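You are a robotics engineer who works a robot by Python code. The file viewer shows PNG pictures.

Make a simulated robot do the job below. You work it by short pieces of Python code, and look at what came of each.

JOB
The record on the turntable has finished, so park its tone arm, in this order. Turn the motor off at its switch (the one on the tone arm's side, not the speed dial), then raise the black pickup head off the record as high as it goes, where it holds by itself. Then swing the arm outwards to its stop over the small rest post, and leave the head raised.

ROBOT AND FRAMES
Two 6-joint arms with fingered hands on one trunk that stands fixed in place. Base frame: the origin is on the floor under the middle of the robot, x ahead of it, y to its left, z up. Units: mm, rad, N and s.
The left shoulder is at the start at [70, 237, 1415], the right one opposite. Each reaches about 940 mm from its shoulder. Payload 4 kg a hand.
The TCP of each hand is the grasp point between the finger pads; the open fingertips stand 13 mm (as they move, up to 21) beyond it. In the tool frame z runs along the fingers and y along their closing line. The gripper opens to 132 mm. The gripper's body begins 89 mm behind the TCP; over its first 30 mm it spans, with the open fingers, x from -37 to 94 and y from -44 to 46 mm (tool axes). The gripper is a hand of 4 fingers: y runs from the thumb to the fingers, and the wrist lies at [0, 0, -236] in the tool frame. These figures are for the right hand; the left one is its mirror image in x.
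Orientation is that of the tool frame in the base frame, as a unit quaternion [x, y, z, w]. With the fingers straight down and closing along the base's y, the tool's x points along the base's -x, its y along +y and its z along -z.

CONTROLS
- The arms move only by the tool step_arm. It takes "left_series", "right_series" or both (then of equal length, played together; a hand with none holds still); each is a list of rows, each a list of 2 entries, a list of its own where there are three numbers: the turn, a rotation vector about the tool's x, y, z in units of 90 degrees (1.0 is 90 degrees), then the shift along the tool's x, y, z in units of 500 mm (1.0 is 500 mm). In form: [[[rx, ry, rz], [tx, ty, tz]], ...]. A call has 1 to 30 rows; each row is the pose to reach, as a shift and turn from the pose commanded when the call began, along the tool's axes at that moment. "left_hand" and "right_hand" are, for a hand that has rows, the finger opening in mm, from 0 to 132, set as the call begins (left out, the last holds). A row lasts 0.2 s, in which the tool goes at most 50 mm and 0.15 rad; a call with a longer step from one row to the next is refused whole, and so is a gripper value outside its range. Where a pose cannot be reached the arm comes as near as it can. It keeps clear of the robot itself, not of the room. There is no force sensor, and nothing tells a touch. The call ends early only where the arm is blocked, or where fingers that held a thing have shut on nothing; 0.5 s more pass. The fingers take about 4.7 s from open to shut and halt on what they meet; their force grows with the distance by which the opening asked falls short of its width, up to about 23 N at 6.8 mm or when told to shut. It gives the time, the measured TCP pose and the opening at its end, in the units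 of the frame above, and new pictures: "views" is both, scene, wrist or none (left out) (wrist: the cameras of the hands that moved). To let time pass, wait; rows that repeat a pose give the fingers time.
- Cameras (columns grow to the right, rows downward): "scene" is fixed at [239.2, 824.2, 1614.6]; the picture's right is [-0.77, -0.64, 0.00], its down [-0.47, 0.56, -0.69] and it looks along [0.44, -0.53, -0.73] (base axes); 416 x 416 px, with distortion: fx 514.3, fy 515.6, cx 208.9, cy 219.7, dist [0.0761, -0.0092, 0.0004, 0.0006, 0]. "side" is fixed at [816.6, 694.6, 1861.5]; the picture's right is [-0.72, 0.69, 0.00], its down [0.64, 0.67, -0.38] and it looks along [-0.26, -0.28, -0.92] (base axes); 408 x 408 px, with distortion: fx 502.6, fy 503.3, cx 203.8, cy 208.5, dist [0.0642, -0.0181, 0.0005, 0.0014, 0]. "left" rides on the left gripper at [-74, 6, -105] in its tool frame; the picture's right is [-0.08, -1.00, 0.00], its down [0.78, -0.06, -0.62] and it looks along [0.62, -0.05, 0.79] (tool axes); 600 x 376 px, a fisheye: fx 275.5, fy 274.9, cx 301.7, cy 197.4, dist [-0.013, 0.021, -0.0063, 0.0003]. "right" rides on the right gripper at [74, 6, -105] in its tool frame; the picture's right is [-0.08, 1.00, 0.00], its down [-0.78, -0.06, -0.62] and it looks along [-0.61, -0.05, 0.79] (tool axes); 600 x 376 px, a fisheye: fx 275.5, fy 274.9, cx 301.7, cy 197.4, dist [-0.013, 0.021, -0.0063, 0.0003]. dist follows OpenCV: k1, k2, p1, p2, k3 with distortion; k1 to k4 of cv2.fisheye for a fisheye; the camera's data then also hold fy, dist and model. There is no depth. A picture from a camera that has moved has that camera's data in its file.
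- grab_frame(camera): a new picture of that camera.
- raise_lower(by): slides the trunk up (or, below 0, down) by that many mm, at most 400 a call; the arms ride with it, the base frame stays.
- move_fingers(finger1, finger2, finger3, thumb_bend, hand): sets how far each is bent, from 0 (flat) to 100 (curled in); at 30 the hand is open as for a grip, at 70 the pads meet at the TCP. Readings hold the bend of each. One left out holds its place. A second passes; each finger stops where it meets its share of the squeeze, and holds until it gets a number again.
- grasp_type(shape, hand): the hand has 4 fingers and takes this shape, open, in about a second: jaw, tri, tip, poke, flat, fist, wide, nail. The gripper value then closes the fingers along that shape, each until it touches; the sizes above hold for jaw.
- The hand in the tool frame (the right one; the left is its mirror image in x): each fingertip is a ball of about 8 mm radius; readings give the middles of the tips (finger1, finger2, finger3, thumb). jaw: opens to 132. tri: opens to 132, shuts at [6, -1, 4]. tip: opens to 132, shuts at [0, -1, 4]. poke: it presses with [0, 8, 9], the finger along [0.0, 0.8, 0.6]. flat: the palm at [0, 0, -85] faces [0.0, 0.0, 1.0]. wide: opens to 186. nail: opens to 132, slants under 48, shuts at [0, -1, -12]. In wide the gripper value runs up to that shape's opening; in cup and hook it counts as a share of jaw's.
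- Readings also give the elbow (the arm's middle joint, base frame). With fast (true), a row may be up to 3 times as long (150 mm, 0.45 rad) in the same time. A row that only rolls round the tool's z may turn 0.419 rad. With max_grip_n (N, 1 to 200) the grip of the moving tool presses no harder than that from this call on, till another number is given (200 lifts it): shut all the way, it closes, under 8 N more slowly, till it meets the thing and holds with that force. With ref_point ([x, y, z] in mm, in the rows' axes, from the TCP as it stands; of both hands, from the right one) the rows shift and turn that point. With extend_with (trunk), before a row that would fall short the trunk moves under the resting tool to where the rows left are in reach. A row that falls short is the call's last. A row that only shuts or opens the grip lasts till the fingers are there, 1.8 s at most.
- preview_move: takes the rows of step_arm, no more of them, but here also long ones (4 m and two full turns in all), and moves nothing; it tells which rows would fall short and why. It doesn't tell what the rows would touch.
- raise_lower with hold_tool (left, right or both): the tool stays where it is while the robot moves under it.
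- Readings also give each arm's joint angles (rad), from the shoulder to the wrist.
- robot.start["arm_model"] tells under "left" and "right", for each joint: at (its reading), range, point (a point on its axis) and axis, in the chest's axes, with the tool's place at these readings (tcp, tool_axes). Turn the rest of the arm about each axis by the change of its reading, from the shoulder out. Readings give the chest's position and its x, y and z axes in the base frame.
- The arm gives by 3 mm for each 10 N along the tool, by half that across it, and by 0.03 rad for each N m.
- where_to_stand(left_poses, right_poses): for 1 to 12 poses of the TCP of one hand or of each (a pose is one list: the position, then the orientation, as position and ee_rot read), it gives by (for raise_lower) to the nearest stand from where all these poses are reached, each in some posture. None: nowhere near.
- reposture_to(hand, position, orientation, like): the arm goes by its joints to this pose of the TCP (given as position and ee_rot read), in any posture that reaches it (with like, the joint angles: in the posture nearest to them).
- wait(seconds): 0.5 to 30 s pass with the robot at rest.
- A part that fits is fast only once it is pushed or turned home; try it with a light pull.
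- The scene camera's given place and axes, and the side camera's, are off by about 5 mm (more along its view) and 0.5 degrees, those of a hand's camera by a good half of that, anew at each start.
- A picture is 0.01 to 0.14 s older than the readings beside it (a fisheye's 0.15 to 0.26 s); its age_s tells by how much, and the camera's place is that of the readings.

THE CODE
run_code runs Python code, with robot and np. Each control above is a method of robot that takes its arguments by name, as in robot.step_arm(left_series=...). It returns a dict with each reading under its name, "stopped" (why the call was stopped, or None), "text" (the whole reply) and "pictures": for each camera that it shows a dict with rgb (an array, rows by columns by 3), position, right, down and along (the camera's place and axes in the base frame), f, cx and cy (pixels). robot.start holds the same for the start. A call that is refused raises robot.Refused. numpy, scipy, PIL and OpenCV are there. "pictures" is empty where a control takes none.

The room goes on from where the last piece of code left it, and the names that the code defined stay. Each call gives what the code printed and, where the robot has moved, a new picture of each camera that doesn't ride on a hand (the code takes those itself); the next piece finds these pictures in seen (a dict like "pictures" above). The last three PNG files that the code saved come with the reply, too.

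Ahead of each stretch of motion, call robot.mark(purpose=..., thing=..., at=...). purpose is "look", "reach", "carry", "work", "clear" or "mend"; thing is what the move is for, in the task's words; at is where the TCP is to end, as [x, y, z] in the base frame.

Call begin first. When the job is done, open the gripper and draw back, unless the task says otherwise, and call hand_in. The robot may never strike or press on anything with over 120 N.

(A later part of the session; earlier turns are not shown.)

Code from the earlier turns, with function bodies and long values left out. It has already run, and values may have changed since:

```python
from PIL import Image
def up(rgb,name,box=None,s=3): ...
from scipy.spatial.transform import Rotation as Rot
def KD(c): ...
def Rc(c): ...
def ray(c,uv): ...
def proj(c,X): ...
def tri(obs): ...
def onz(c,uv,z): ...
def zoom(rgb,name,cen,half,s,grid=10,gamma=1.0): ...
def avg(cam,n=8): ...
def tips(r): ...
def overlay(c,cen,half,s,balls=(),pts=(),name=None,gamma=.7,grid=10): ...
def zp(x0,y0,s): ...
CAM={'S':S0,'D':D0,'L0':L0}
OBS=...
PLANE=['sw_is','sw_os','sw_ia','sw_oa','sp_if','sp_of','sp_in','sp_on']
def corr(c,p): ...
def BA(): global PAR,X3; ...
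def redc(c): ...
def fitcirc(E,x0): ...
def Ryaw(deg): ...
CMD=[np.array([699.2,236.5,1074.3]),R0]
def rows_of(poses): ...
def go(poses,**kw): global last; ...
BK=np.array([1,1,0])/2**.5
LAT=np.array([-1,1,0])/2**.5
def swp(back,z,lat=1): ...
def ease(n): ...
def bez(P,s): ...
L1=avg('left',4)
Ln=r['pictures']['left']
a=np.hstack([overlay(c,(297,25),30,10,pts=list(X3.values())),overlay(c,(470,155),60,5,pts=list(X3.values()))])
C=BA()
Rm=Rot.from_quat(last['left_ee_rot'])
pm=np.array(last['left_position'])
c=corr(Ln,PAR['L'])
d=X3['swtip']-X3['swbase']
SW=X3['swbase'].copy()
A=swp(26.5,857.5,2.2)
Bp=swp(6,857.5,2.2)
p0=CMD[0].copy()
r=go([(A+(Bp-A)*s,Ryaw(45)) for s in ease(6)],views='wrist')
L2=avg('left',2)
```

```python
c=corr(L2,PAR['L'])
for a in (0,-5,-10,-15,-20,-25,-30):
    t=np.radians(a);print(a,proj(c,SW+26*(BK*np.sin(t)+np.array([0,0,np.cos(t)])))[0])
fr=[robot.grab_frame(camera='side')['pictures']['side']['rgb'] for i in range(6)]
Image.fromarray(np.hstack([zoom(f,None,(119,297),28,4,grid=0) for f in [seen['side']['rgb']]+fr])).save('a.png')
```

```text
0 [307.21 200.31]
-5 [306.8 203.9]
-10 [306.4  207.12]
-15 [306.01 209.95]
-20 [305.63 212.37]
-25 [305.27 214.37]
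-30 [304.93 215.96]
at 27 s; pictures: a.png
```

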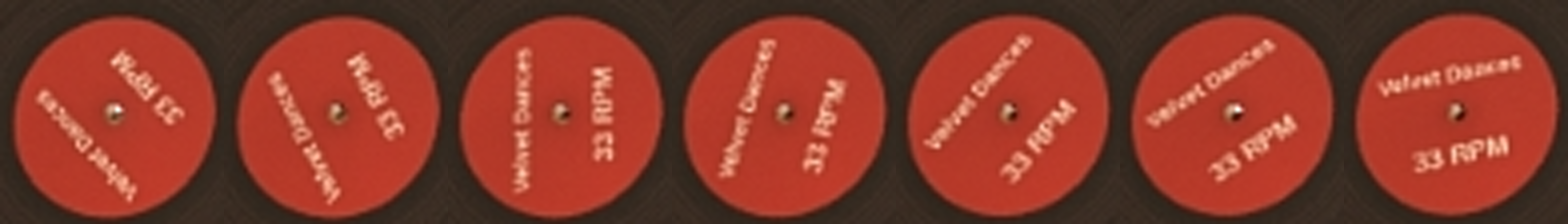

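```python
fr=[robot.grab_frame(camera='side')['pictures']['side']['rgb'] for i in range(7)]
Image.fromarray(np.hstack([zoom(f,None,(119,297),28,4,grid=0) for f in fr])).save('a.png')
L2=avg('left',6);c=corr(L2,PAR['L'])
def lever(a,l=26,h=0):
    t=np.radians(a);u=BK*np.sin(t)+np.array([0,0,np.cos(t)]);n=np.cross(LAT,u)
    return [SW+[0,0,h]+l*u+i*5*LAT+j*3*n for i in(-1,1) for j in(-1,1)]
Image.fromarray(np.hstack([overlay(C['L1'],(303,143),20,14,pts=lever(26)),overlay(c,(306,205),20,14,pts=lever(-26)),overlay(C['S'],(226,274),20,14,pts=lever(26))])).save('b.png')
overlay(c,(316,165),110,6,pts=[X3[n] for n in PLANE]+[SW],name='c.png')
```

```text
at 32 s; pictures: a.png, b.png, c.png
```

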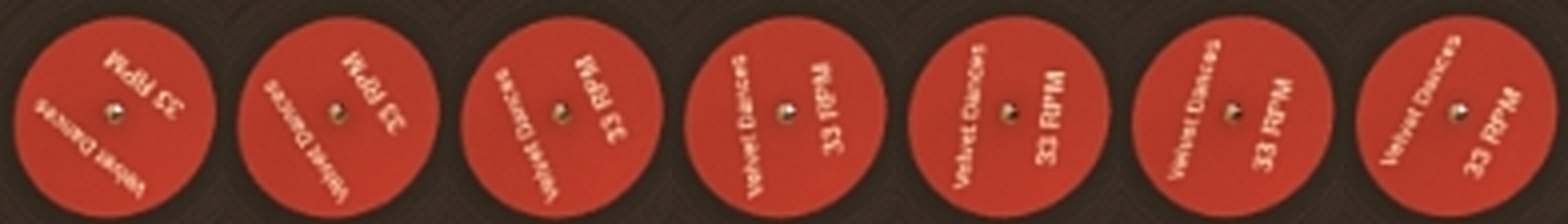

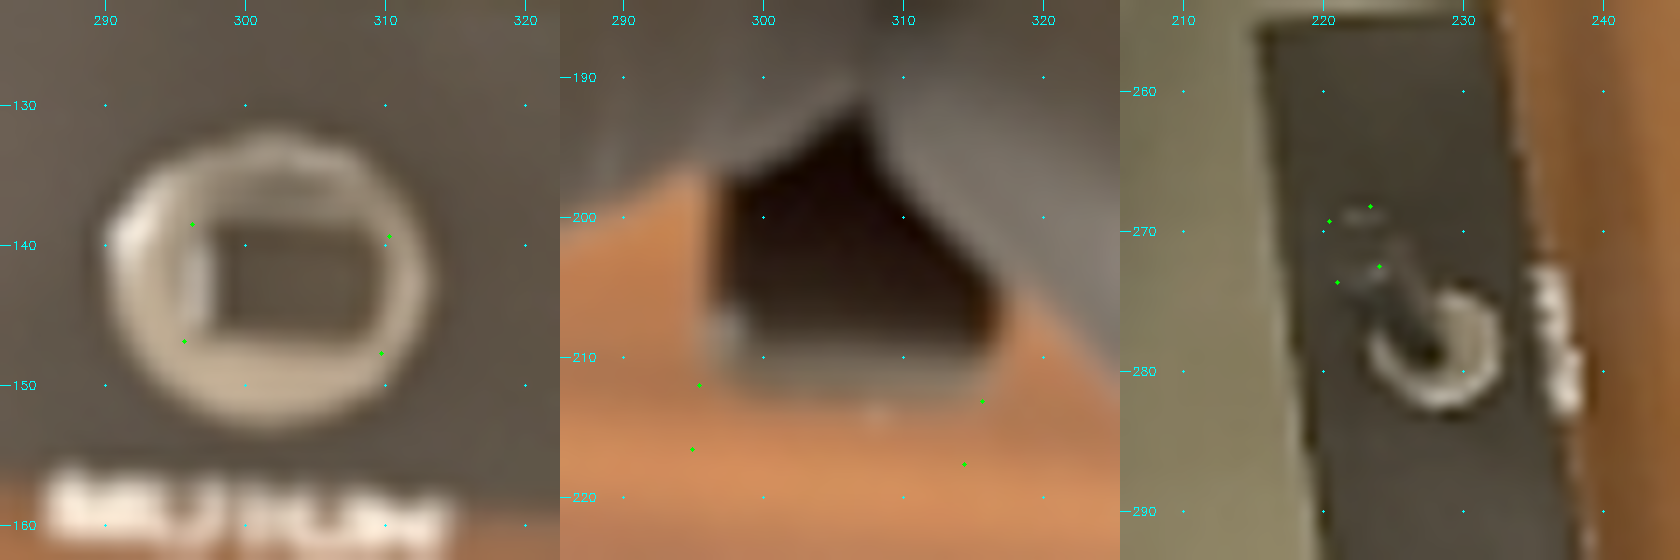

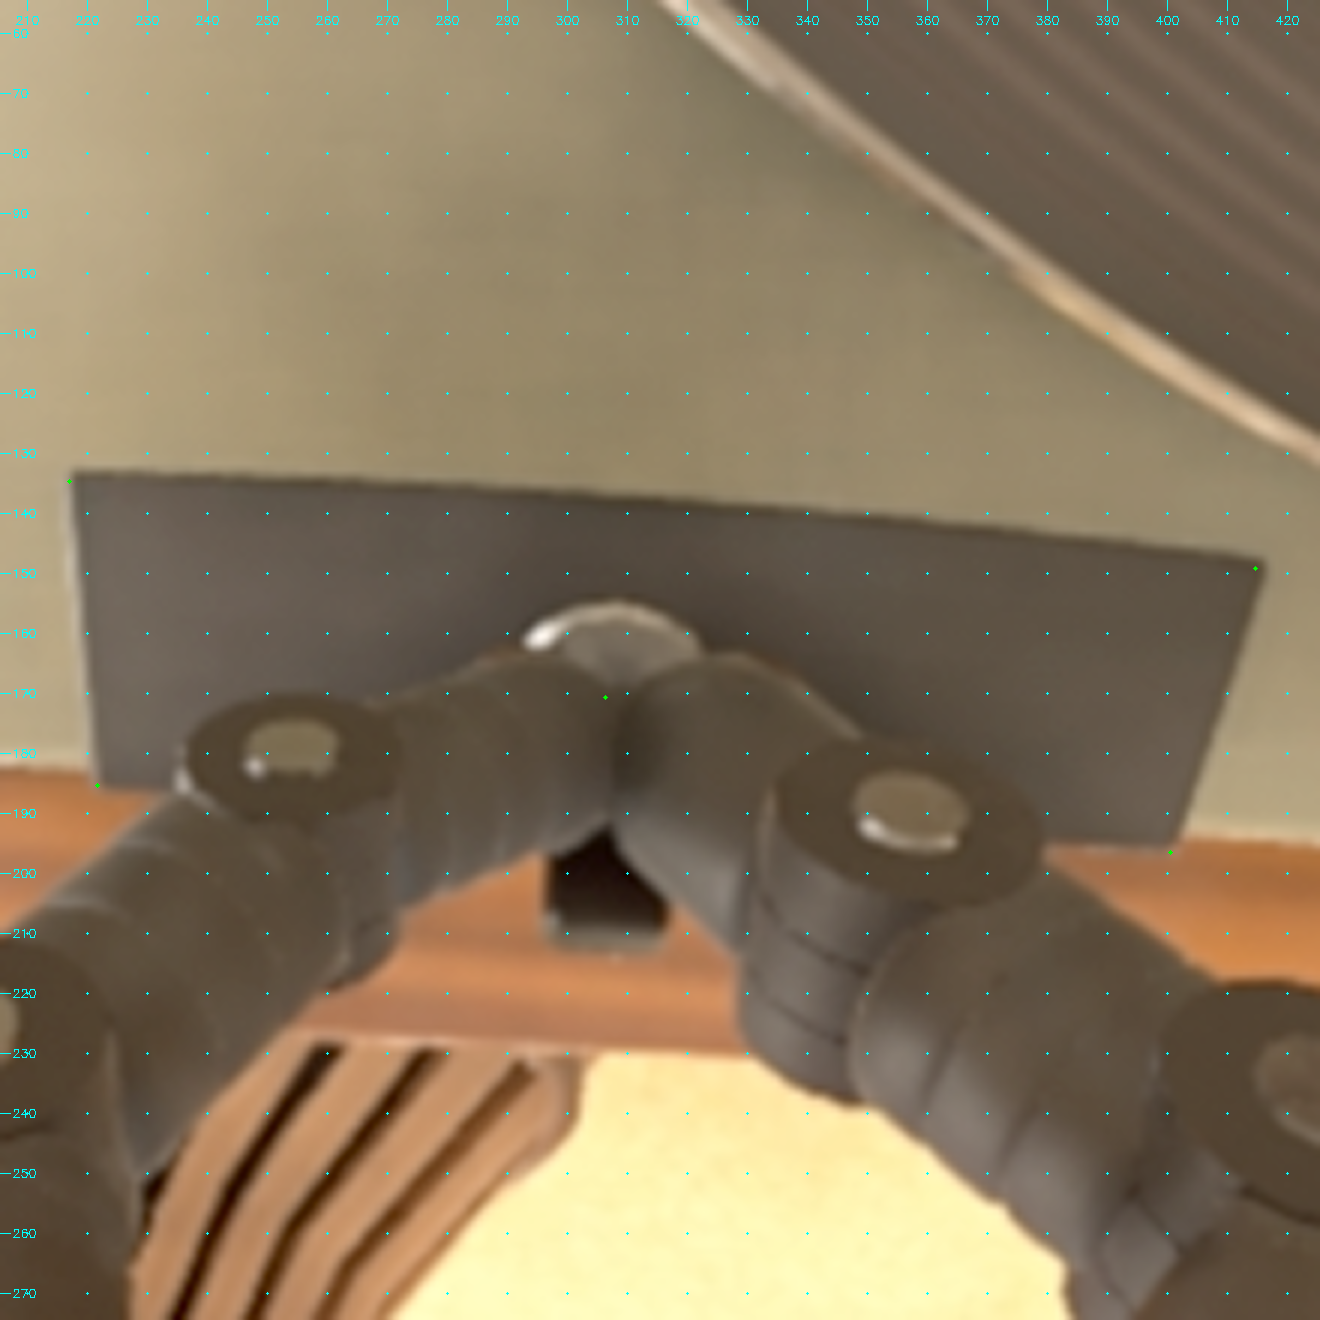

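```python
CAM['L2']=L2
z2=zp(206,55,6)
for n,uv in {'sw_is':z2(1267,560),'sw_os':z2(1176,850),'sw_ia':z2(70,470),'sw_oa':z2(94,787)}.items(): OBS[n]['L2']=uv
HC=(X3['headFL']+X3['headBR'])/2; PV=X3['pivtop'].copy()
yaw0=np.degrees(np.arctan2(*(PV-HC)[[1,0]]));print(HC,yaw0)
Hh=np.r_[HC[:2],915]+Ryaw(yaw0).apply([0,2,0])
robot.mark(purpose='reach',thing='black pickup head',at=[float(Hh[0]),float(Hh[1]),880.0])
p0=CMD[0].copy()
r=go([(bez([p0,p0+[4,4,60],Hh+[-10,-12,22],Hh],s),Ryaw(45+(yaw0-45)*s)) for s in ease(12)],left_hand=32,views='wrist')
L3=avg('left',4)
up(L3['rgb'],'a.png',None,2)
c=corr(L3,PAR['L'])
overlay(c,(303,140),70,9,pts=list(X3.values()),name='b.png',gamma=.6)
S1=avg('scene',4)
zoom(S1['rgb'],'c.png',(200,275),50,10,gamma=.6)
```

```text
[659.31 438.41 882.8 ] 69.59902170893758
stopped None t 34.5 cmd [657.44 439.11 915.  ] meas [658.2, 438.9, 915.3] err [ 0.76 -0.21  0.3 ] rot err [-0.19 -0.13 -0.12] grip 30.6
 tips [[-22.8, 102.6, -12.8], [0.7, 24.4, 5.8], [23.5, 102.6, -11.6], [0.0, -26.7, 3.7]] joints [0.77, 0.326, 0.0, 0.74, 0.234, -1.538, 2.543] chest [1.1, -0.1, 1414.5]
at 35 s; pictures: scene, side, a.png, b.png, c.png
```

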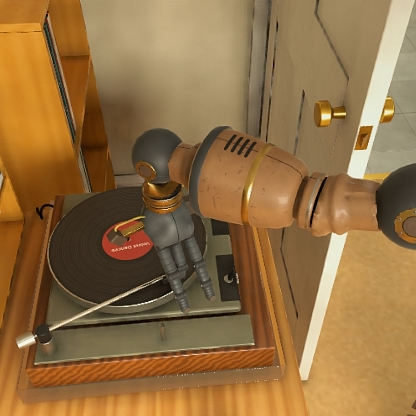

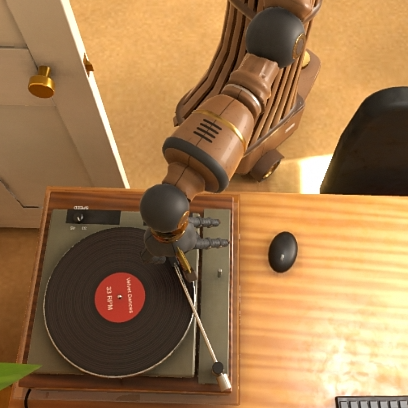

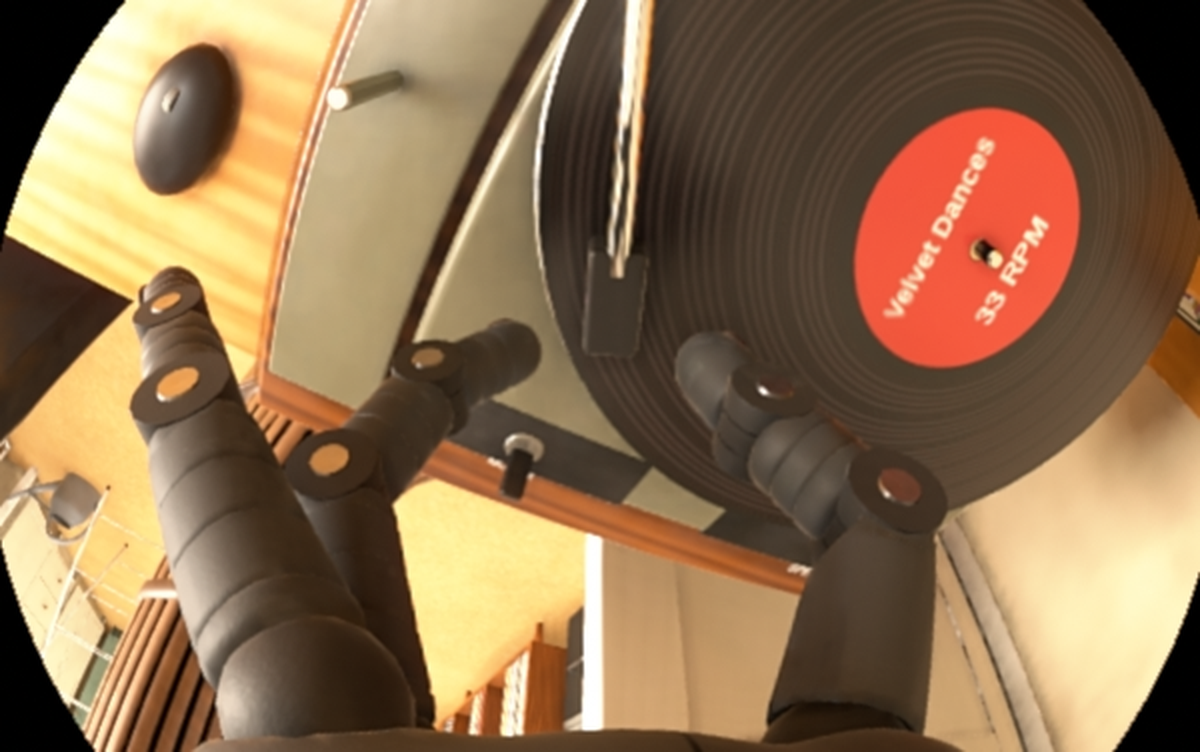

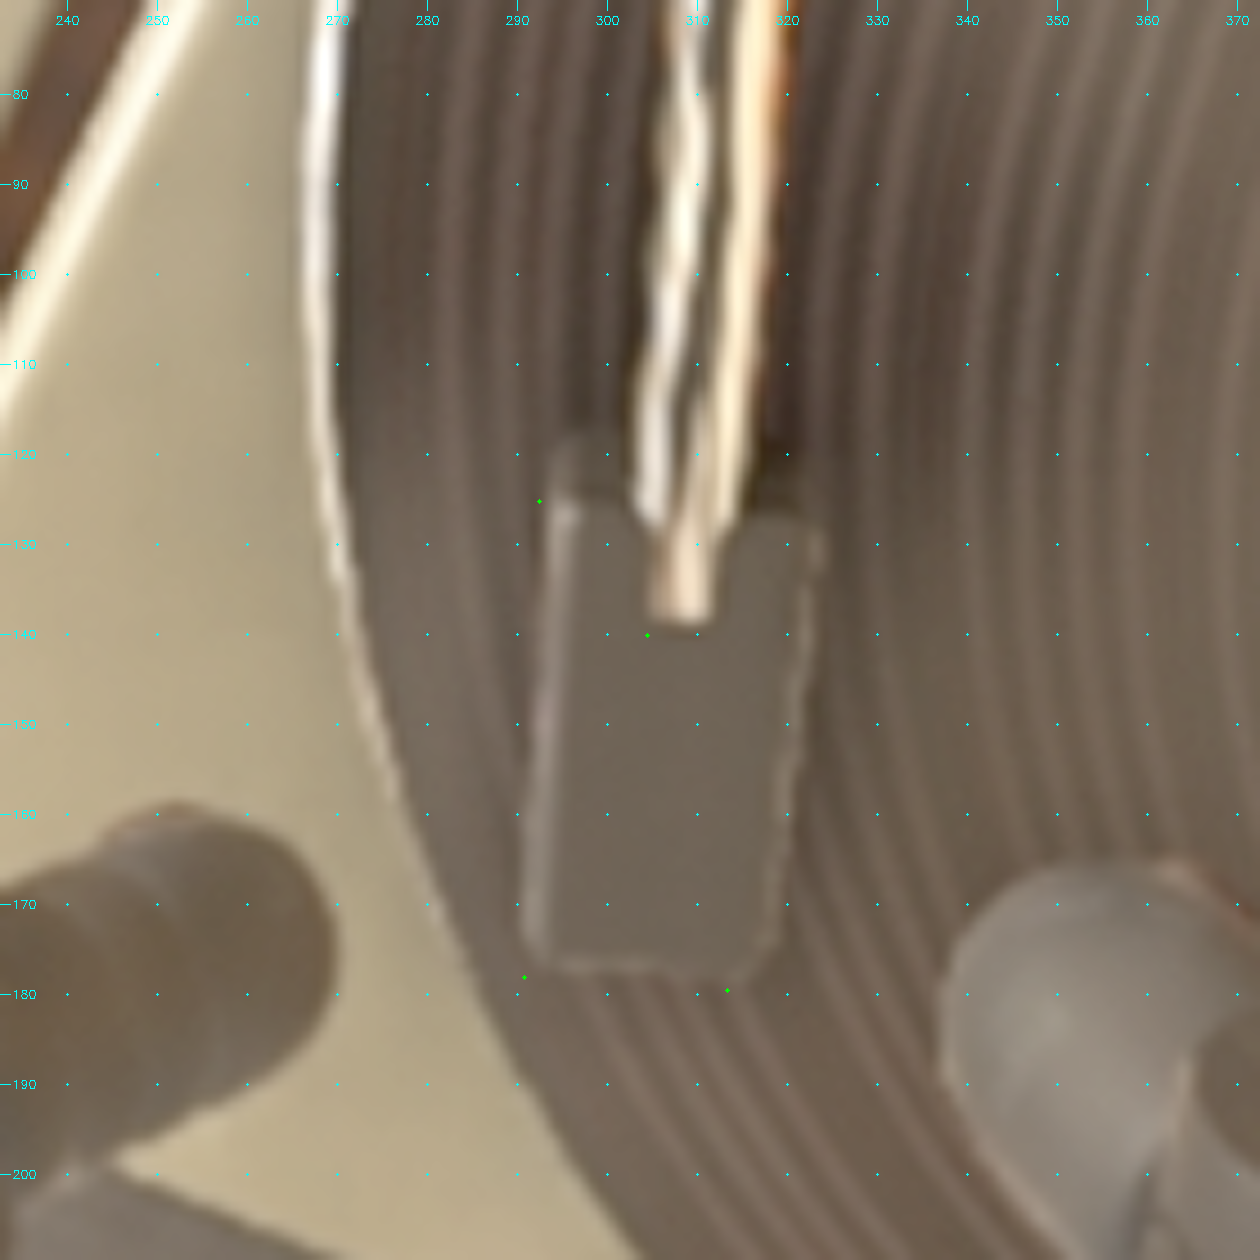

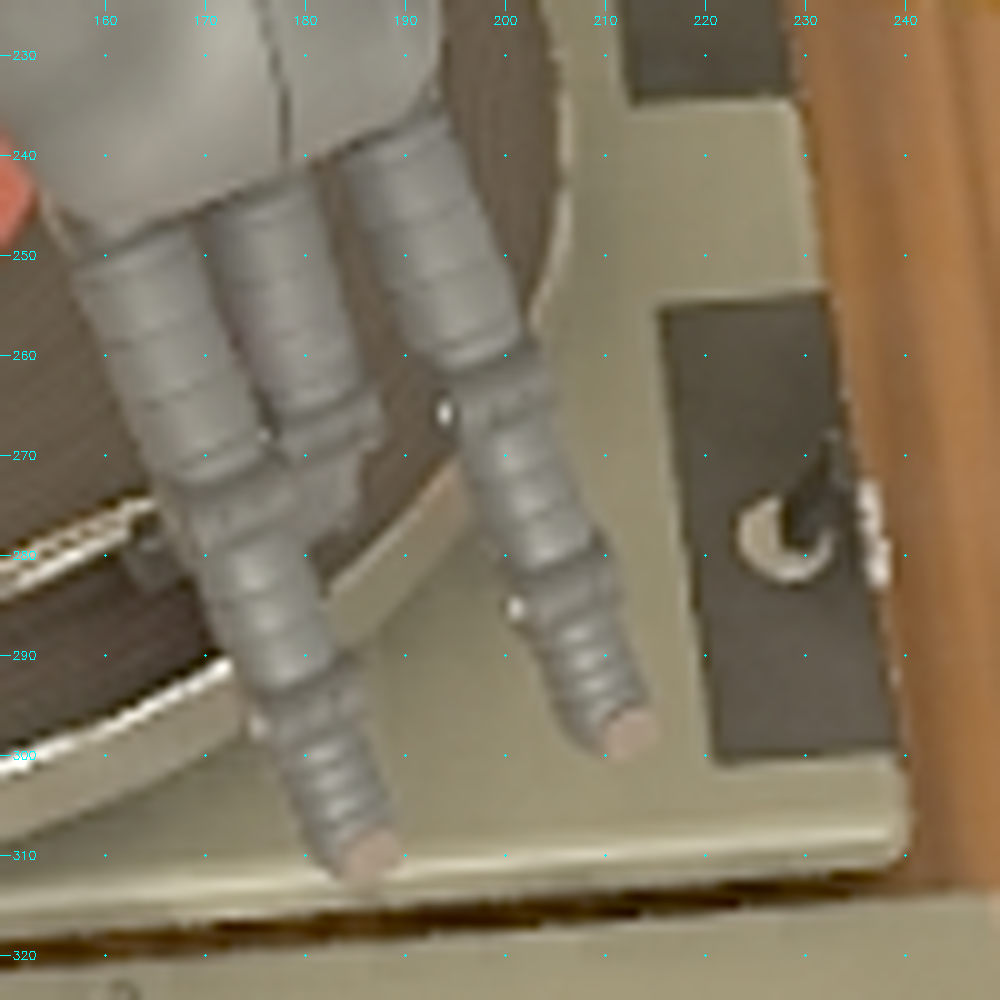

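```python
CAM['L3']=L3
for n,uv in {'headFR':(291.3,177),'headFL':(317,179.3),'headBR':(294,124.5),'tubeend':(308.2,138.7),'posttop':(168.3,49.5),'spindle':(497,129.5),'swbase':(261.3,223.8),'sw_is':(326,231.8)}.items(): OBS[n]['L3']=uv
OBS['swtip'].pop('S');OBS['swtip']['S']=(223,270.5)
C=BA()
c=C['L3']
zt=np.mean([X3[n][2] for n in('headFR','headFL','headBR')])
cs=[onz(c,uv,zt) for uv in [(290.6,177),(317.8,179.3),(293.6,124.5),(324,127.5)]]
print(np.array(cs),np.mean(cs,0),np.linalg.norm(cs[0]-cs[1]),np.linalg.norm(cs[2]-cs[3]),np.linalg.norm(cs[0]-cs[2]))
for dz in (8,10,12,14): print(dz,proj(c,cs[2]-[0,0,dz]))
E=[(C[k],q) for k in ('S','D','L0','L3') for q in redc(C[k])]
print('label',fitcirc(E,[770,425,855,50]))
print('tube at hub',tri([(C['S'],(48.7,328.7)),(C['D'],(215.8,361.3))]))
print('counterweight stub',tri([(C['S'],(35.5,335.7)),(C['D'],(220.7,373.3))]))
Image.fromarray(np.hstack([overlay(c,(180,48),30,9,pts=list(X3.values())),overlay(c,(494,128),30,9,pts=list(X3.values())),overlay(c,(262,232),30,9,pts=list(X3.values())+lever(-26,25))])).save('a.png')
overlay(c,(303,170),70,8,balls=[(t,8) for t in tips(last)],name='b.png',gamma=.6)
```

```text
S [-0.06  0.17  9.  ] [-0.12  0.28 -0.52]
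D [-0.5  -0.37 -7.44] [ 0.03 -0.02  0.34]
L [-0.58 -0.35  1.21] [ 0.01  0.12 -0.1 ]
sw_is [648.65 325.71 834.48] {'S': [-0.3, 0.2], 'D': [-0.2, 0.1], 'L0': [0.4, -0.1], 'L1': [0.0, -0.1], 'L2': [-0.5, 0.3], 'L3': [0.3, 0.2]}
sw_os [625.52 301.6  834.39] {'S': [-0.1, 0.1], 'D': [-0.0, 0.0], 'L0': [-0.0, 0.2], 'L1': [0.0, 0.2], 'L2': [0.0, -0.1]}
sw_ia [573.18 401.46 834.37] {'S': [-0.3, 0.1], 'D': [-0.1, 0.0], 'L0': [0.0, 0.1], 'L1': [0.0, -0.2], 'L2': [-0.0, 0.4]}
sw_oa [549.28 378.31 834.45] {'S': [0.1, -0.2], 'D': [0.4, -0.2], 'L0': [-0.1, 0.3], 'L1': [-0.1, 0.0], 'L2': [0.4, -0.6]}
sp_if [768.24 205.3  834.5 ] {'S': [0.2, 0.2], 'D': [-0.1, 0.4], 'L0': [0.2, -0.0], 'L1': [-0.1, 0.0]}
sp_of [744.62 181.46 834.33] {'S': [-0.2, -0.1], 'D': [0.1, -0.1], 'L0': [-0.2, -0.2], 'L1': [-0.1, 0.3]}
sp_in [685.64 288.25 834.38] {'S': [0.1, -0.1], 'D': [-0.2, 0.0], 'L0': [-0.2, 0.2], 'L1': [-0.1, -0.1]}
sp_on [662.09 265.07 834.32] {'S': [-0.0, -0.4], 'D': [0.0, 0.1], 'L0': [-0.1, 0.3], 'L1': [-0.1, -0.0]}
spindle [788.25 421.15 874.34] {'S': [-0.1, -0.0], 'D': [-0.0, -0.0], 'L0': [-0.5, -0.5], 'L3': [-0.5, 0.2]}
ab_fi [521.47 384.73 823.27] {'S': [-0.3, 0.1], 'D': [-0.0, -0.2], 'L0': [0.3, 0.3]}
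ab_fo [480.27 426.57 823.43] {'S': [0.1, -0.1], 'D': [0.1, 0.2]}
swbase [593.72 353.9  835.57] {'S': [0.0, -0.0], 'D': [0.4, 0.1], 'L0': [0.1, -0.1], 'L1': [-0.0, 0.1], 'L3': [0.3, 0.1]}
swtip [601.4  361.11 859.02] {'D': [-0.0, 0.0], 'L0': [-0.2, -0.6], 'L1': [0.0, 1.5], 'S': [-0.3, 0.3]}
tubeend [663.1  447.36 883.43] {'S': [-0.4, -0.1], 'D': [-0.3, 0.0], 'L0': [0.2, -0.3], 'L3': [-0.7, 0.1]}
pivtop [739.48 652.49 885.68] {'S': [-0.0, 0.0], 'D': [-0.0, -0.0]}
posttop [604.76 520.37 871.6 ] {'S': [-0.1, 0.1], 'D': [-0.1, -0.1], 'L3': [-0.0, 0.0]}
headFR [647.27 425.23 882.87] {'S': [0.4, 0.2], 'D': [0.5, -0.4], 'L1': [-0.0, -0.6], 'L3': [0.7, 0.2]}
headFL [660.48 420.4  883.49] {'S': [0.8, -0.2], 'D': [-0.1, -0.1], 'L0': [0.1, 0.3], 'L1': [0.6, -1.5], 'L3': [-1.5, -0.2]}
headBR [658.57 457.43 882.92] {'S': [0.6, -0.2], 'D': [0.3, 0.1], 'L0': [-0.1, -0.1], 'L3': [0.1, -0.1]}
[[646.59 425.73 883.09]
 [661.7  419.58 883.09]
 [658.29 457.5  883.09]
 [673.38 451.32 883.09]] [659.99 438.53 883.09] 16.31800739528475 16.3048648100571 33.860101076651546
8 [[293.97 119.02]]
10 [[294.06 117.73]]
12 [[294.14 116.47]]
14 [[294.23 115.24]]
label (array([787.68, 420.9 , 865.78,  49.93]), np.float64(0.7681937634842396))
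tube at hub (array([734.65, 643.79, 882.2 ]), [[0.1, -0.1], [0.1, 0.1]])
counterweight stub (array([742.43, 664.75, 879.67]), [[-0.1, 0.1], [-0.1, -0.1]])
at 35 s; pictures: a.png, b.png
```

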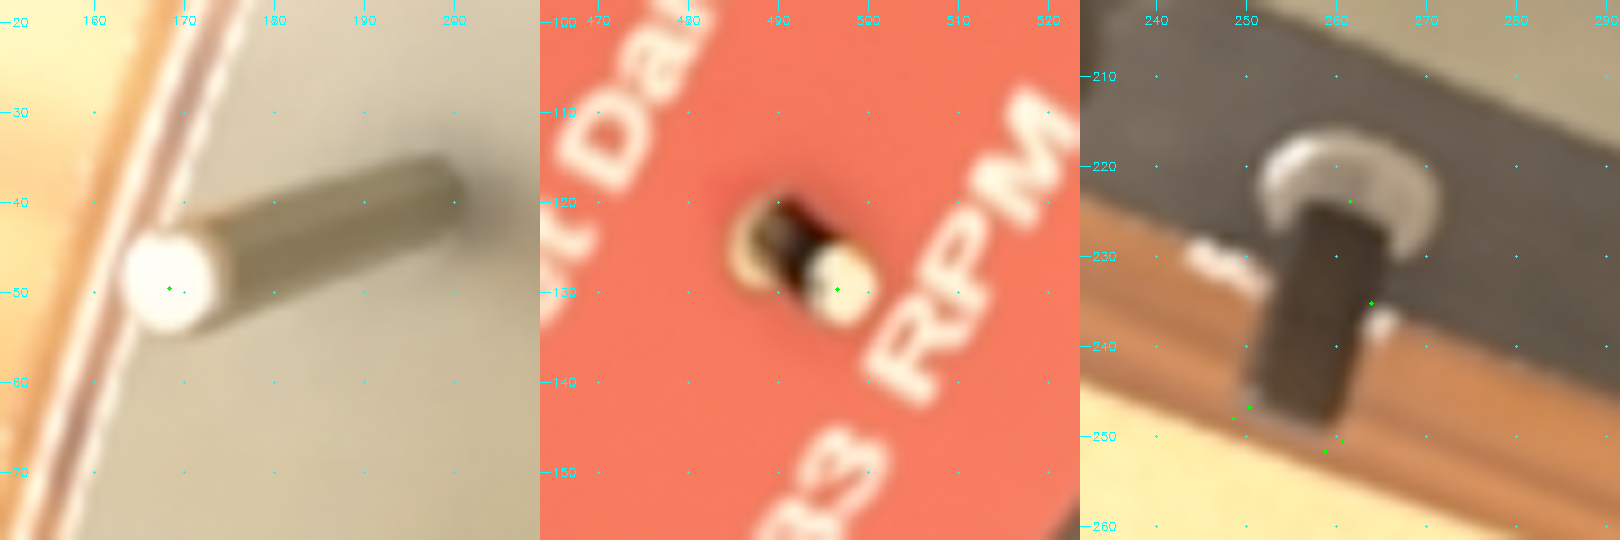

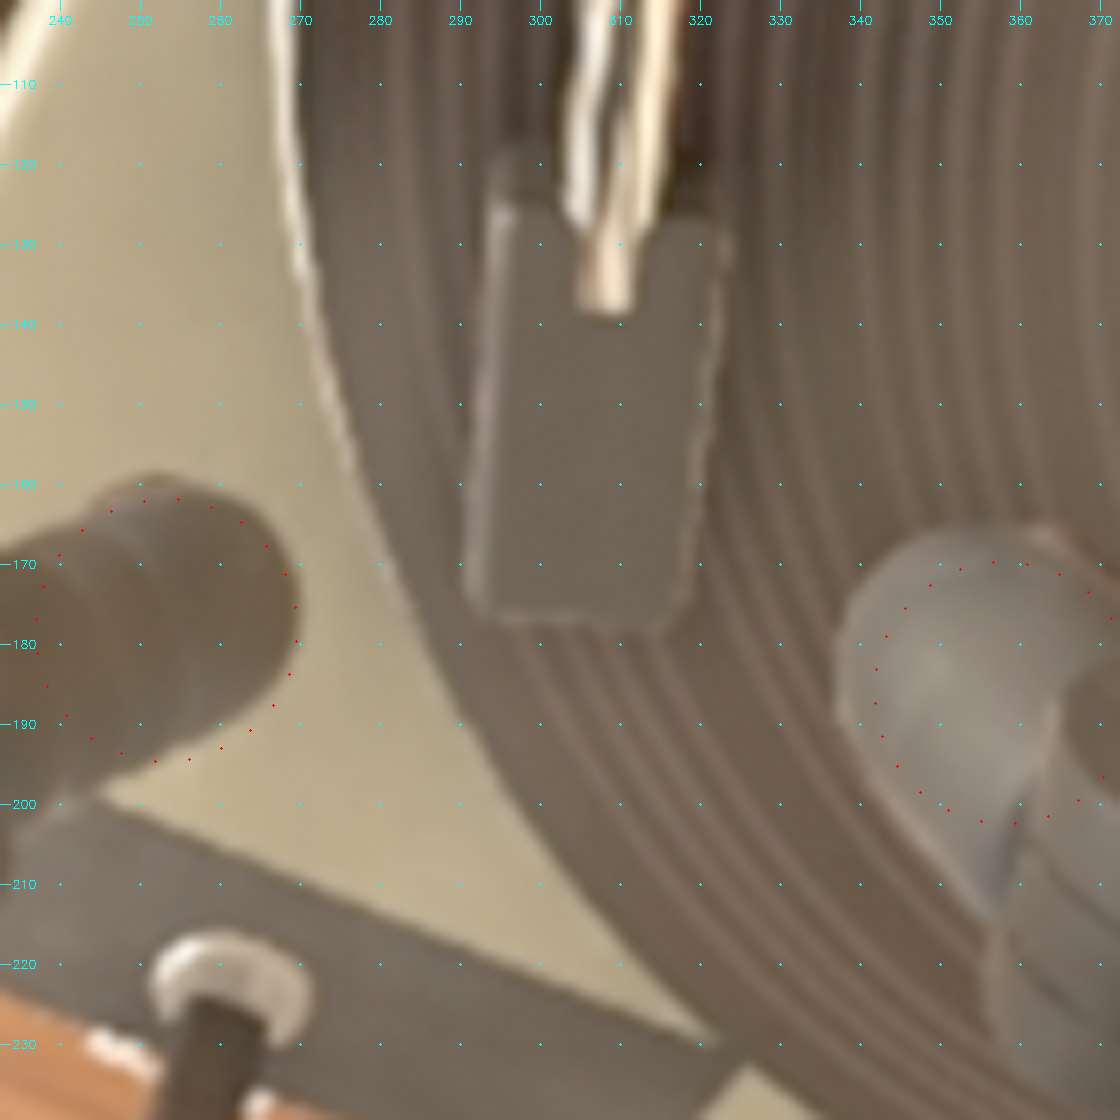

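```python
HC=np.array([660.0,438.5,877]);PV=np.r_[X3['pivtop'][:2],879.5]
G=np.r_[HC[:2],881.0]+Ryaw(yaw0).apply([0,2,0])
robot.mark(purpose='reach',thing='black pickup head',at=[float(v) for v in G])
p0=CMD[0].copy()
go([(p0+(G-p0)*s,Ryaw(yaw0)) for s in ease(6)])
r=go([(G,Ryaw(yaw0))],left_hand=0,max_grip_n=4,views='wrist')
L4=r['pictures']['left']
up(L4['rgb'],'a.png',None,2)
overlay(corr(L4,PAR['L']),(303,180),70,8,balls=[(t,8) for t in tips(last)],name='b.png',gamma=.6)
```

```text
stopped None t 36.7 cmd [658.13 439.2  881.  ] meas [658.3, 440.3, 881.6] err [0.17 1.1  0.6 ] rot err [-0.03 -0.16 -0.12] grip 30.6
 tips [[-22.8, 102.6, -12.8], [0.7, 24.4, 5.8], [23.5, 102.6, -11.6], [0.0, -26.7, 3.7]] joints [0.808, 0.312, 0.0, 0.576, 0.218, -1.412, 2.519] chest [1.1, -0.1, 1414.5]
stopped None t 38.2 cmd [658.13 439.2  881.  ] meas [658.3, 440.3, 881.5] err [0.17 1.1  0.5 ] rot err [-0.03 -0.16 -0.12] grip 10.1
 tips [[-22.6, 95.0, -5.9], [-0.3, 12.7, 6.4], [22.9, 95.3, -5.8], [0.0, -17.2, 3.6]] joints [0.808, 0.312, 0.0, 0.576, 0.216, -1.412, 2.519] chest [1.1, -0.2, 1414.5]
at 38 s; pictures: scene, side, a.png, b.png
```

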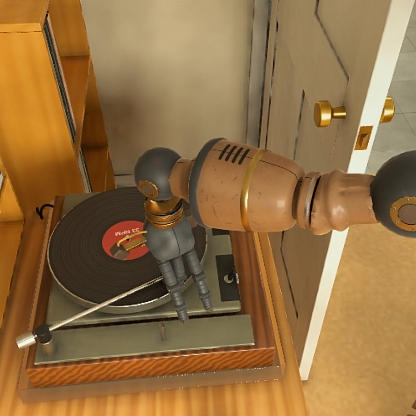

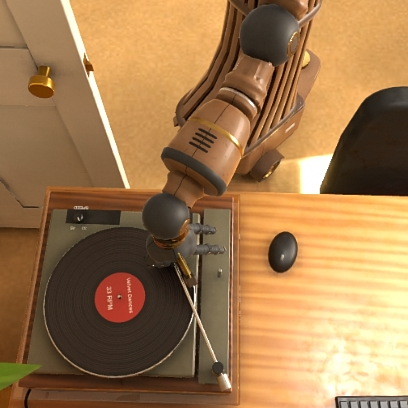

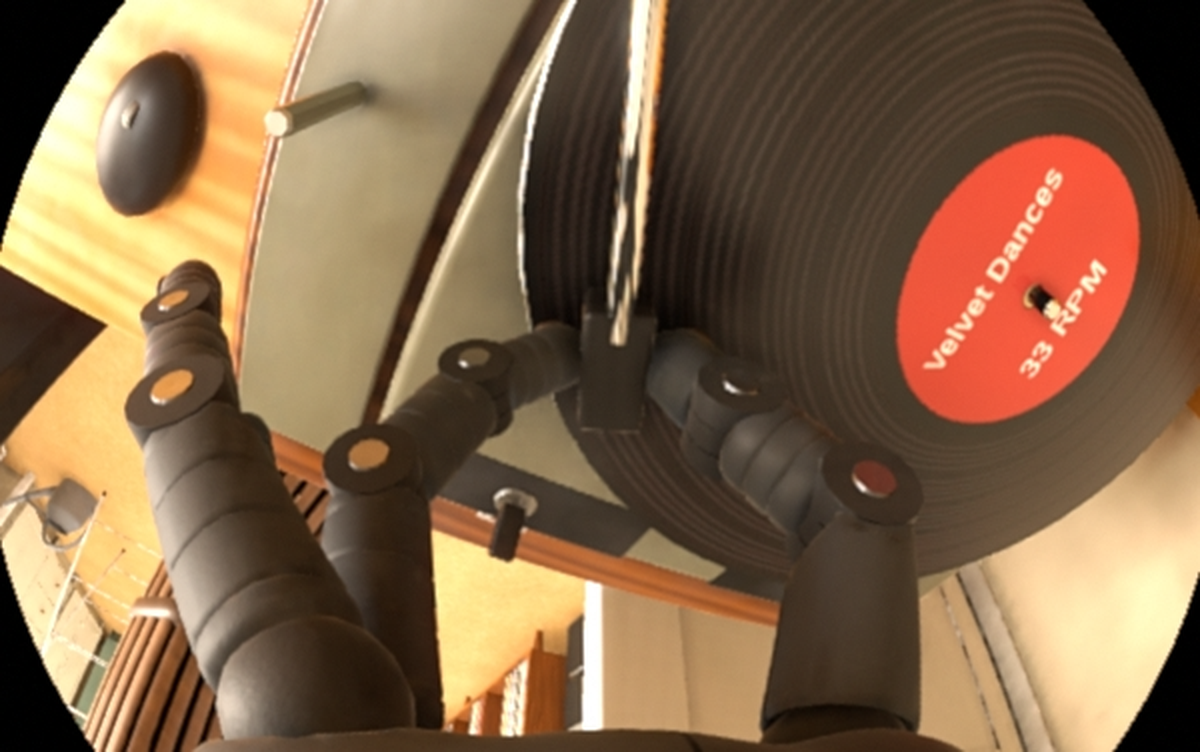

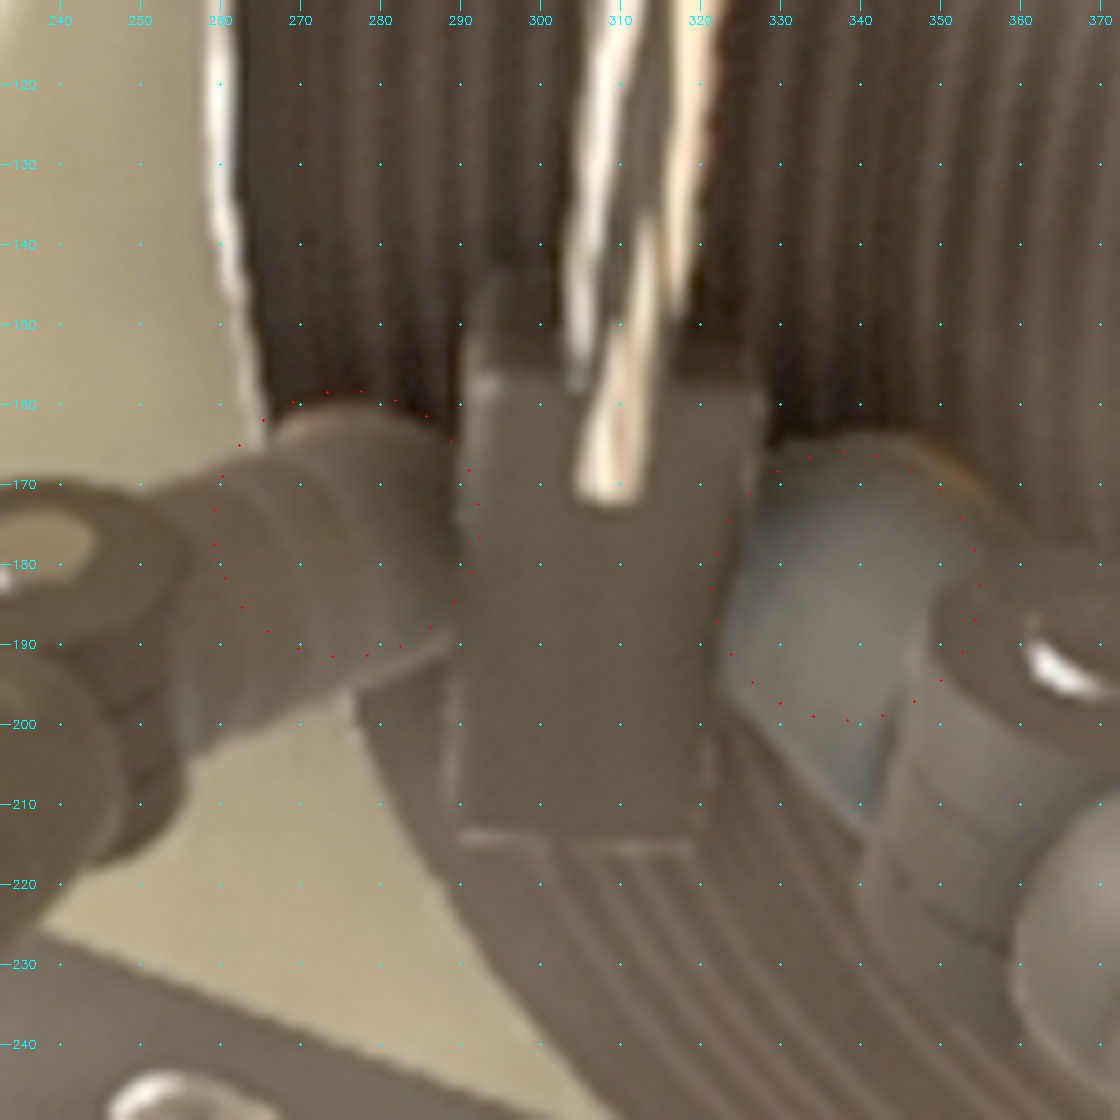

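```python
L4=avg('left',4)
OFF=np.array([0,-2.,4.5])            # pinch point in the tool frame
P0=G+Ryaw(yaw0).apply(OFF)
ax=Ryaw(yaw0).apply([0,-1,0])
def arm_pose(pitch,dyaw=0):
    v=Rot.from_rotvec(ax*np.radians(pitch)).apply(P0-PV)
    v=Rot.from_euler('z',dyaw,degrees=True).apply(v)
    R=Ryaw(yaw0+dyaw)
    return (PV+v-R.apply(OFF),R)
print([arm_pose(a)[0] for a in (0,3,10,20)])
assert arm_pose(3)[0][2]>G[2]+10
def tubeend(c):
    g=c['rgb'].astype(float).mean(2)[150:195,298:320]
    pr=g.max(1);th=(pr[:].max()+np.median(pr[-8:]))/2
    i=np.where(pr>th)[0].max()
    v=150+i+(pr[i]-th)/(pr[i]-pr[i+1]); w=np.clip(g[i-2]-th,0,None)
    return np.array([298+(w*np.arange(22)).sum()/w.sum(),v])
print(tubeend(L4))
robot.mark(purpose='work',thing='black pickup head',at=[float(v) for v in arm_pose(3)[0]])
r=go([arm_pose(3*s) for s in ease(3)],views='both');pitch=3
L5=r['pictures']['left'];print(tubeend(L5))
Image.fromarray(np.hstack([zoom(c['rgb'],None,(305,175),50,7,gamma=.6) for c in (L4,L5)])).save('a.png')
zoom(r['pictures']['scene']['rgb'],'b.png',(115,290),105,6,gamma=.7,grid=20)
```

```text
[array([658.13, 439.2 , 881.  ]), array([658.29, 439.64, 869.06]), array([659.52, 442.94, 841.41]), array([663.28, 453.06, 803.11])]
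Traceback (most recent call last):
  File "code16", line 12, in <module>
    assert arm_pose(3)[0][2]>G[2]+10
           ^^^^^^^^^^^^^^^^^^^^^^^^^
AssertionError
at 38 s; pictures: none, as the robot has not moved
```

```python
ax=Ryaw(yaw0).apply([0,1,0])
print([arm_pose(a)[0] for a in (0,3,10,20)])
assert arm_pose(3)[0][2]>G[2]+10
def tubeend(c):
    g=c['rgb'].astype(float).mean(2)[150:195,298:320]
    pr=g.max(1);th=(pr[:].max()+np.median(pr[-8:]))/2
    i=np.where(pr>th)[0].max()
    v=150+i+(pr[i]-th)/(pr[i]-pr[i+1]); w=np.clip(g[i-2]-th,0,None)
    return np.array([298+(w*np.arange(22)).sum()/w.sum(),v])
print(tubeend(L4))
robot.mark(purpose='work',thing='black pickup head',at=[float(v) for v in arm_pose(3)[0]])
r=go([arm_pose(3*s) for s in ease(3)],views='both');pitch=3
L5=r['pictures']['left'];print(tubeend(L5))
Image.fromarray(np.hstack([zoom(c['rgb'],None,(305,175),50,7,gamma=.6) for c in (L4,L5)])).save('a.png')
zoom(r['pictures']['scene']['rgb'],'b.png',(115,290),105,6,gamma=.7,grid=20)
```

```text
[array([658.13, 439.2 , 881.  ]), array([658.18, 439.34, 892.95]), array([659.15, 441.96, 920.68]), array([662.57, 451.14, 959.25])]
[308.15 171.83]
stopped None t 39.3 cmd [658.18 439.34 892.95] meas [657.4, 439.6, 893.1] err [-0.78  0.26  0.15] rot err [-0.03 -0.16 -0.12] grip 10.0
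 tips [[-22.8, 89.9, -2.1], [-0.3, 12.7, 6.4], [23.1, 90.5, -1.6], [0.0, -17.2, 3.6]] joints [0.792, 0.318, 0.0, 0.639, 0.223, -1.457, 2.527] chest [1.0, 0.1, 1414.5]
[310.27 170.27]
at 39 s; pictures: scene, side, a.png, b.png
```

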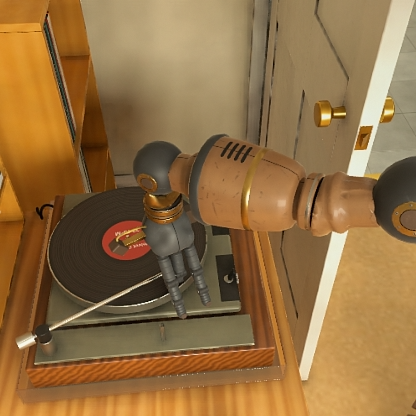

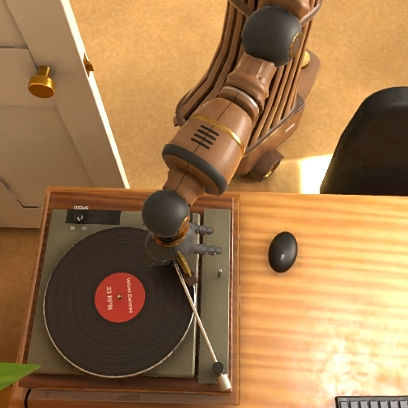

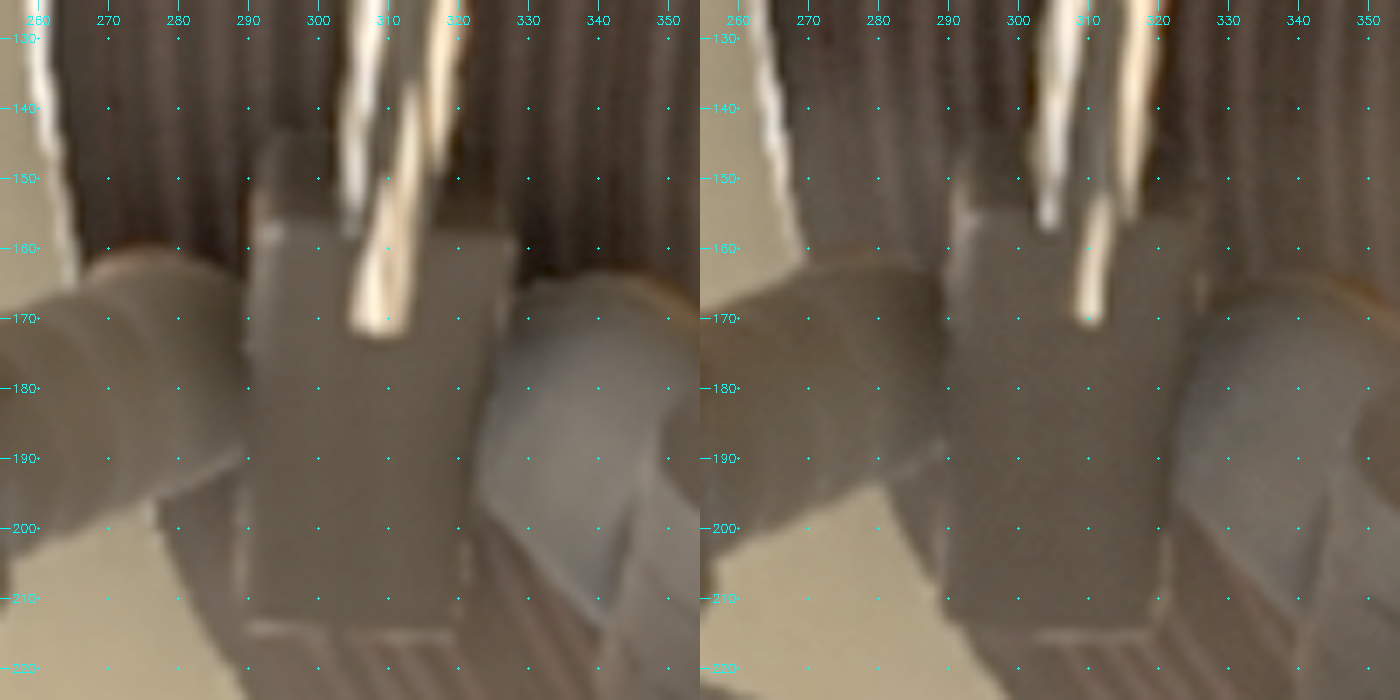

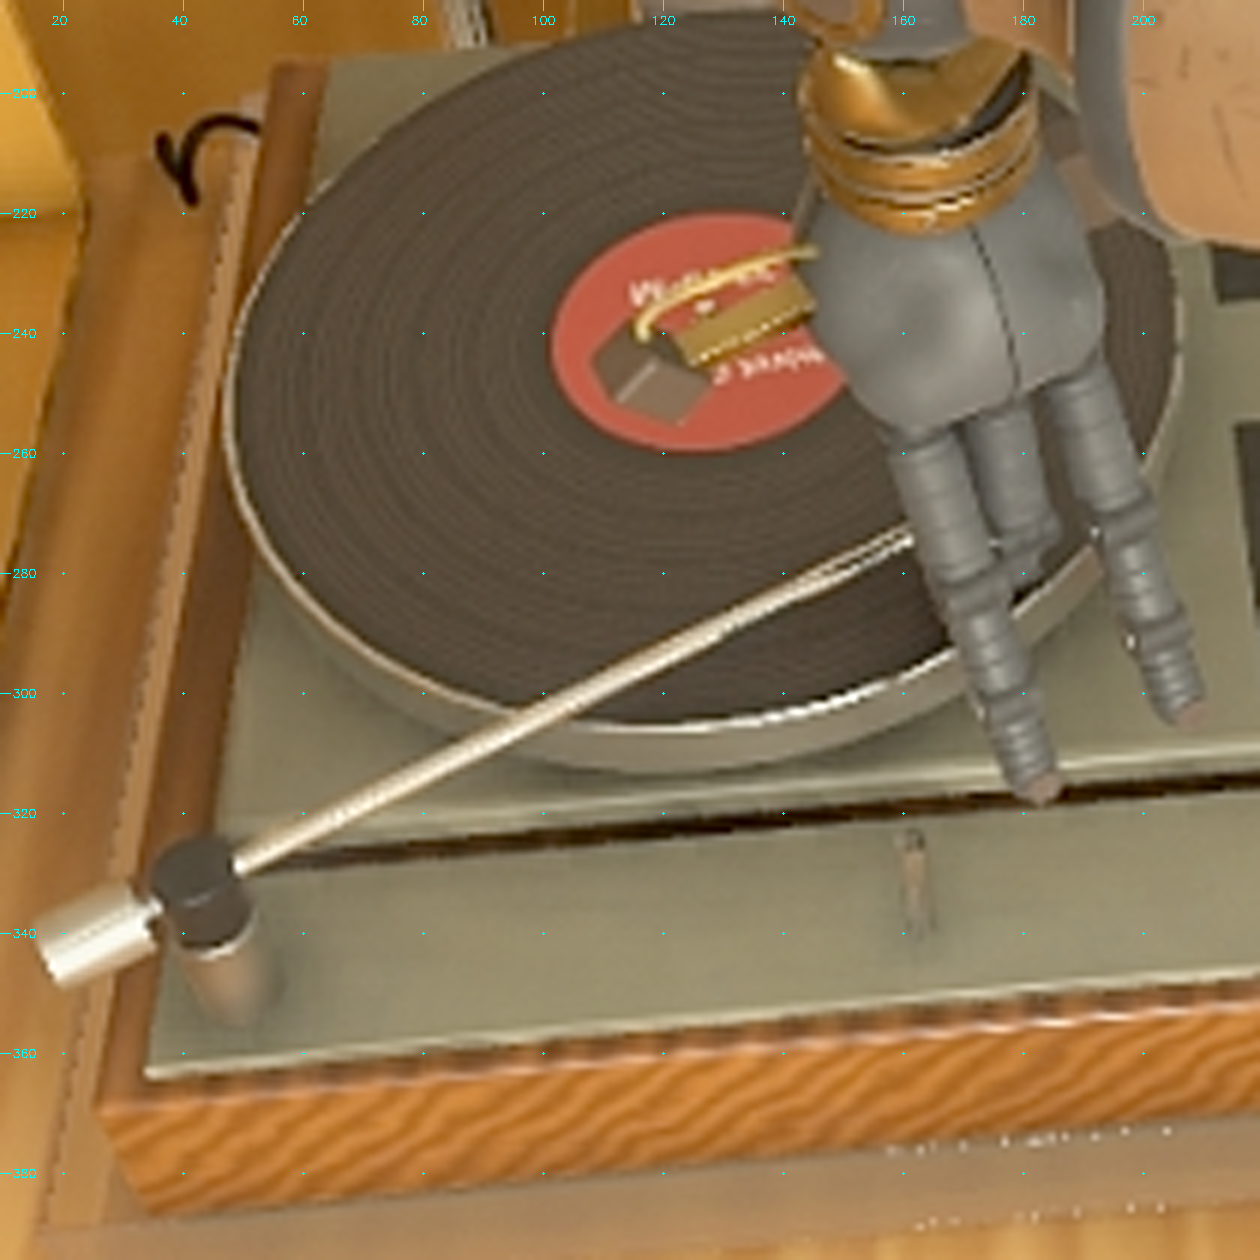

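```python
prev=tubeend(L5);LOG=[(3,L5,last)]
for i in range(8):
    nxt=pitch+1.75
    robot.mark(purpose='work',thing='black pickup head',at=[float(v) for v in arm_pose(nxt)[0]])
    r=go([arm_pose(pitch+.875),arm_pose(nxt)],views='wrist');pitch=nxt
    c=r['pictures']['left'];te=tubeend(c);LOG.append((pitch,c,r));print('pitch',pitch,te,te-prev)
    ez=r['left_position'][2]-CMD[0][2]
    stop=abs(te[1]-prev[1]+.75)>1.0 or ez<-1.3 or r['stopped']
    prev=te
    if stop: break
Image.fromarray(np.hstack([zoom(c['rgb'],None,(305,175),50,6,gamma=.6) for _,c,_ in LOG[-3:]])).save('a.png')
```

```text
stopped None t 40.1 cmd [658.31 439.7  899.91] meas [658.3, 439.7, 900.6] err [-0.01  0.    0.69] rot err [-0.03 -0.16 -0.12] grip 10.0
 tips [[-22.8, 89.9, -2.1], [-0.3, 12.7, 6.4], [23.1, 90.5, -1.6], [0.0, -17.2, 3.6]] joints [0.785, 0.321, 0.0, 0.674, 0.227, -1.485, 2.532] chest [0.8, -0.3, 1414.5]
pitch 4.75 [310.35 169.9 ] [ 0.08 -0.38]
stopped None t 40.7 cmd [658.52 440.25 906.86] meas [657.6, 441.2, 904.8] err [-0.92  0.95 -2.06] rot err [-0.09 -0.07 -0.12] grip 10.0
 tips [[-22.8, 89.9, -2.1], [-0.3, 12.7, 6.4], [23.1, 90.5, -1.6], [0.0, -17.2, 3.6]] joints [0.777, 0.323, 0.0, 0.702, 0.23, -1.508, 2.536] chest [1.5, 0.6, 1414.9]
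pitch 6.5 [310.66 167.81] [ 0.31 -2.09]
at 41 s; pictures: scene, side, a.png
```

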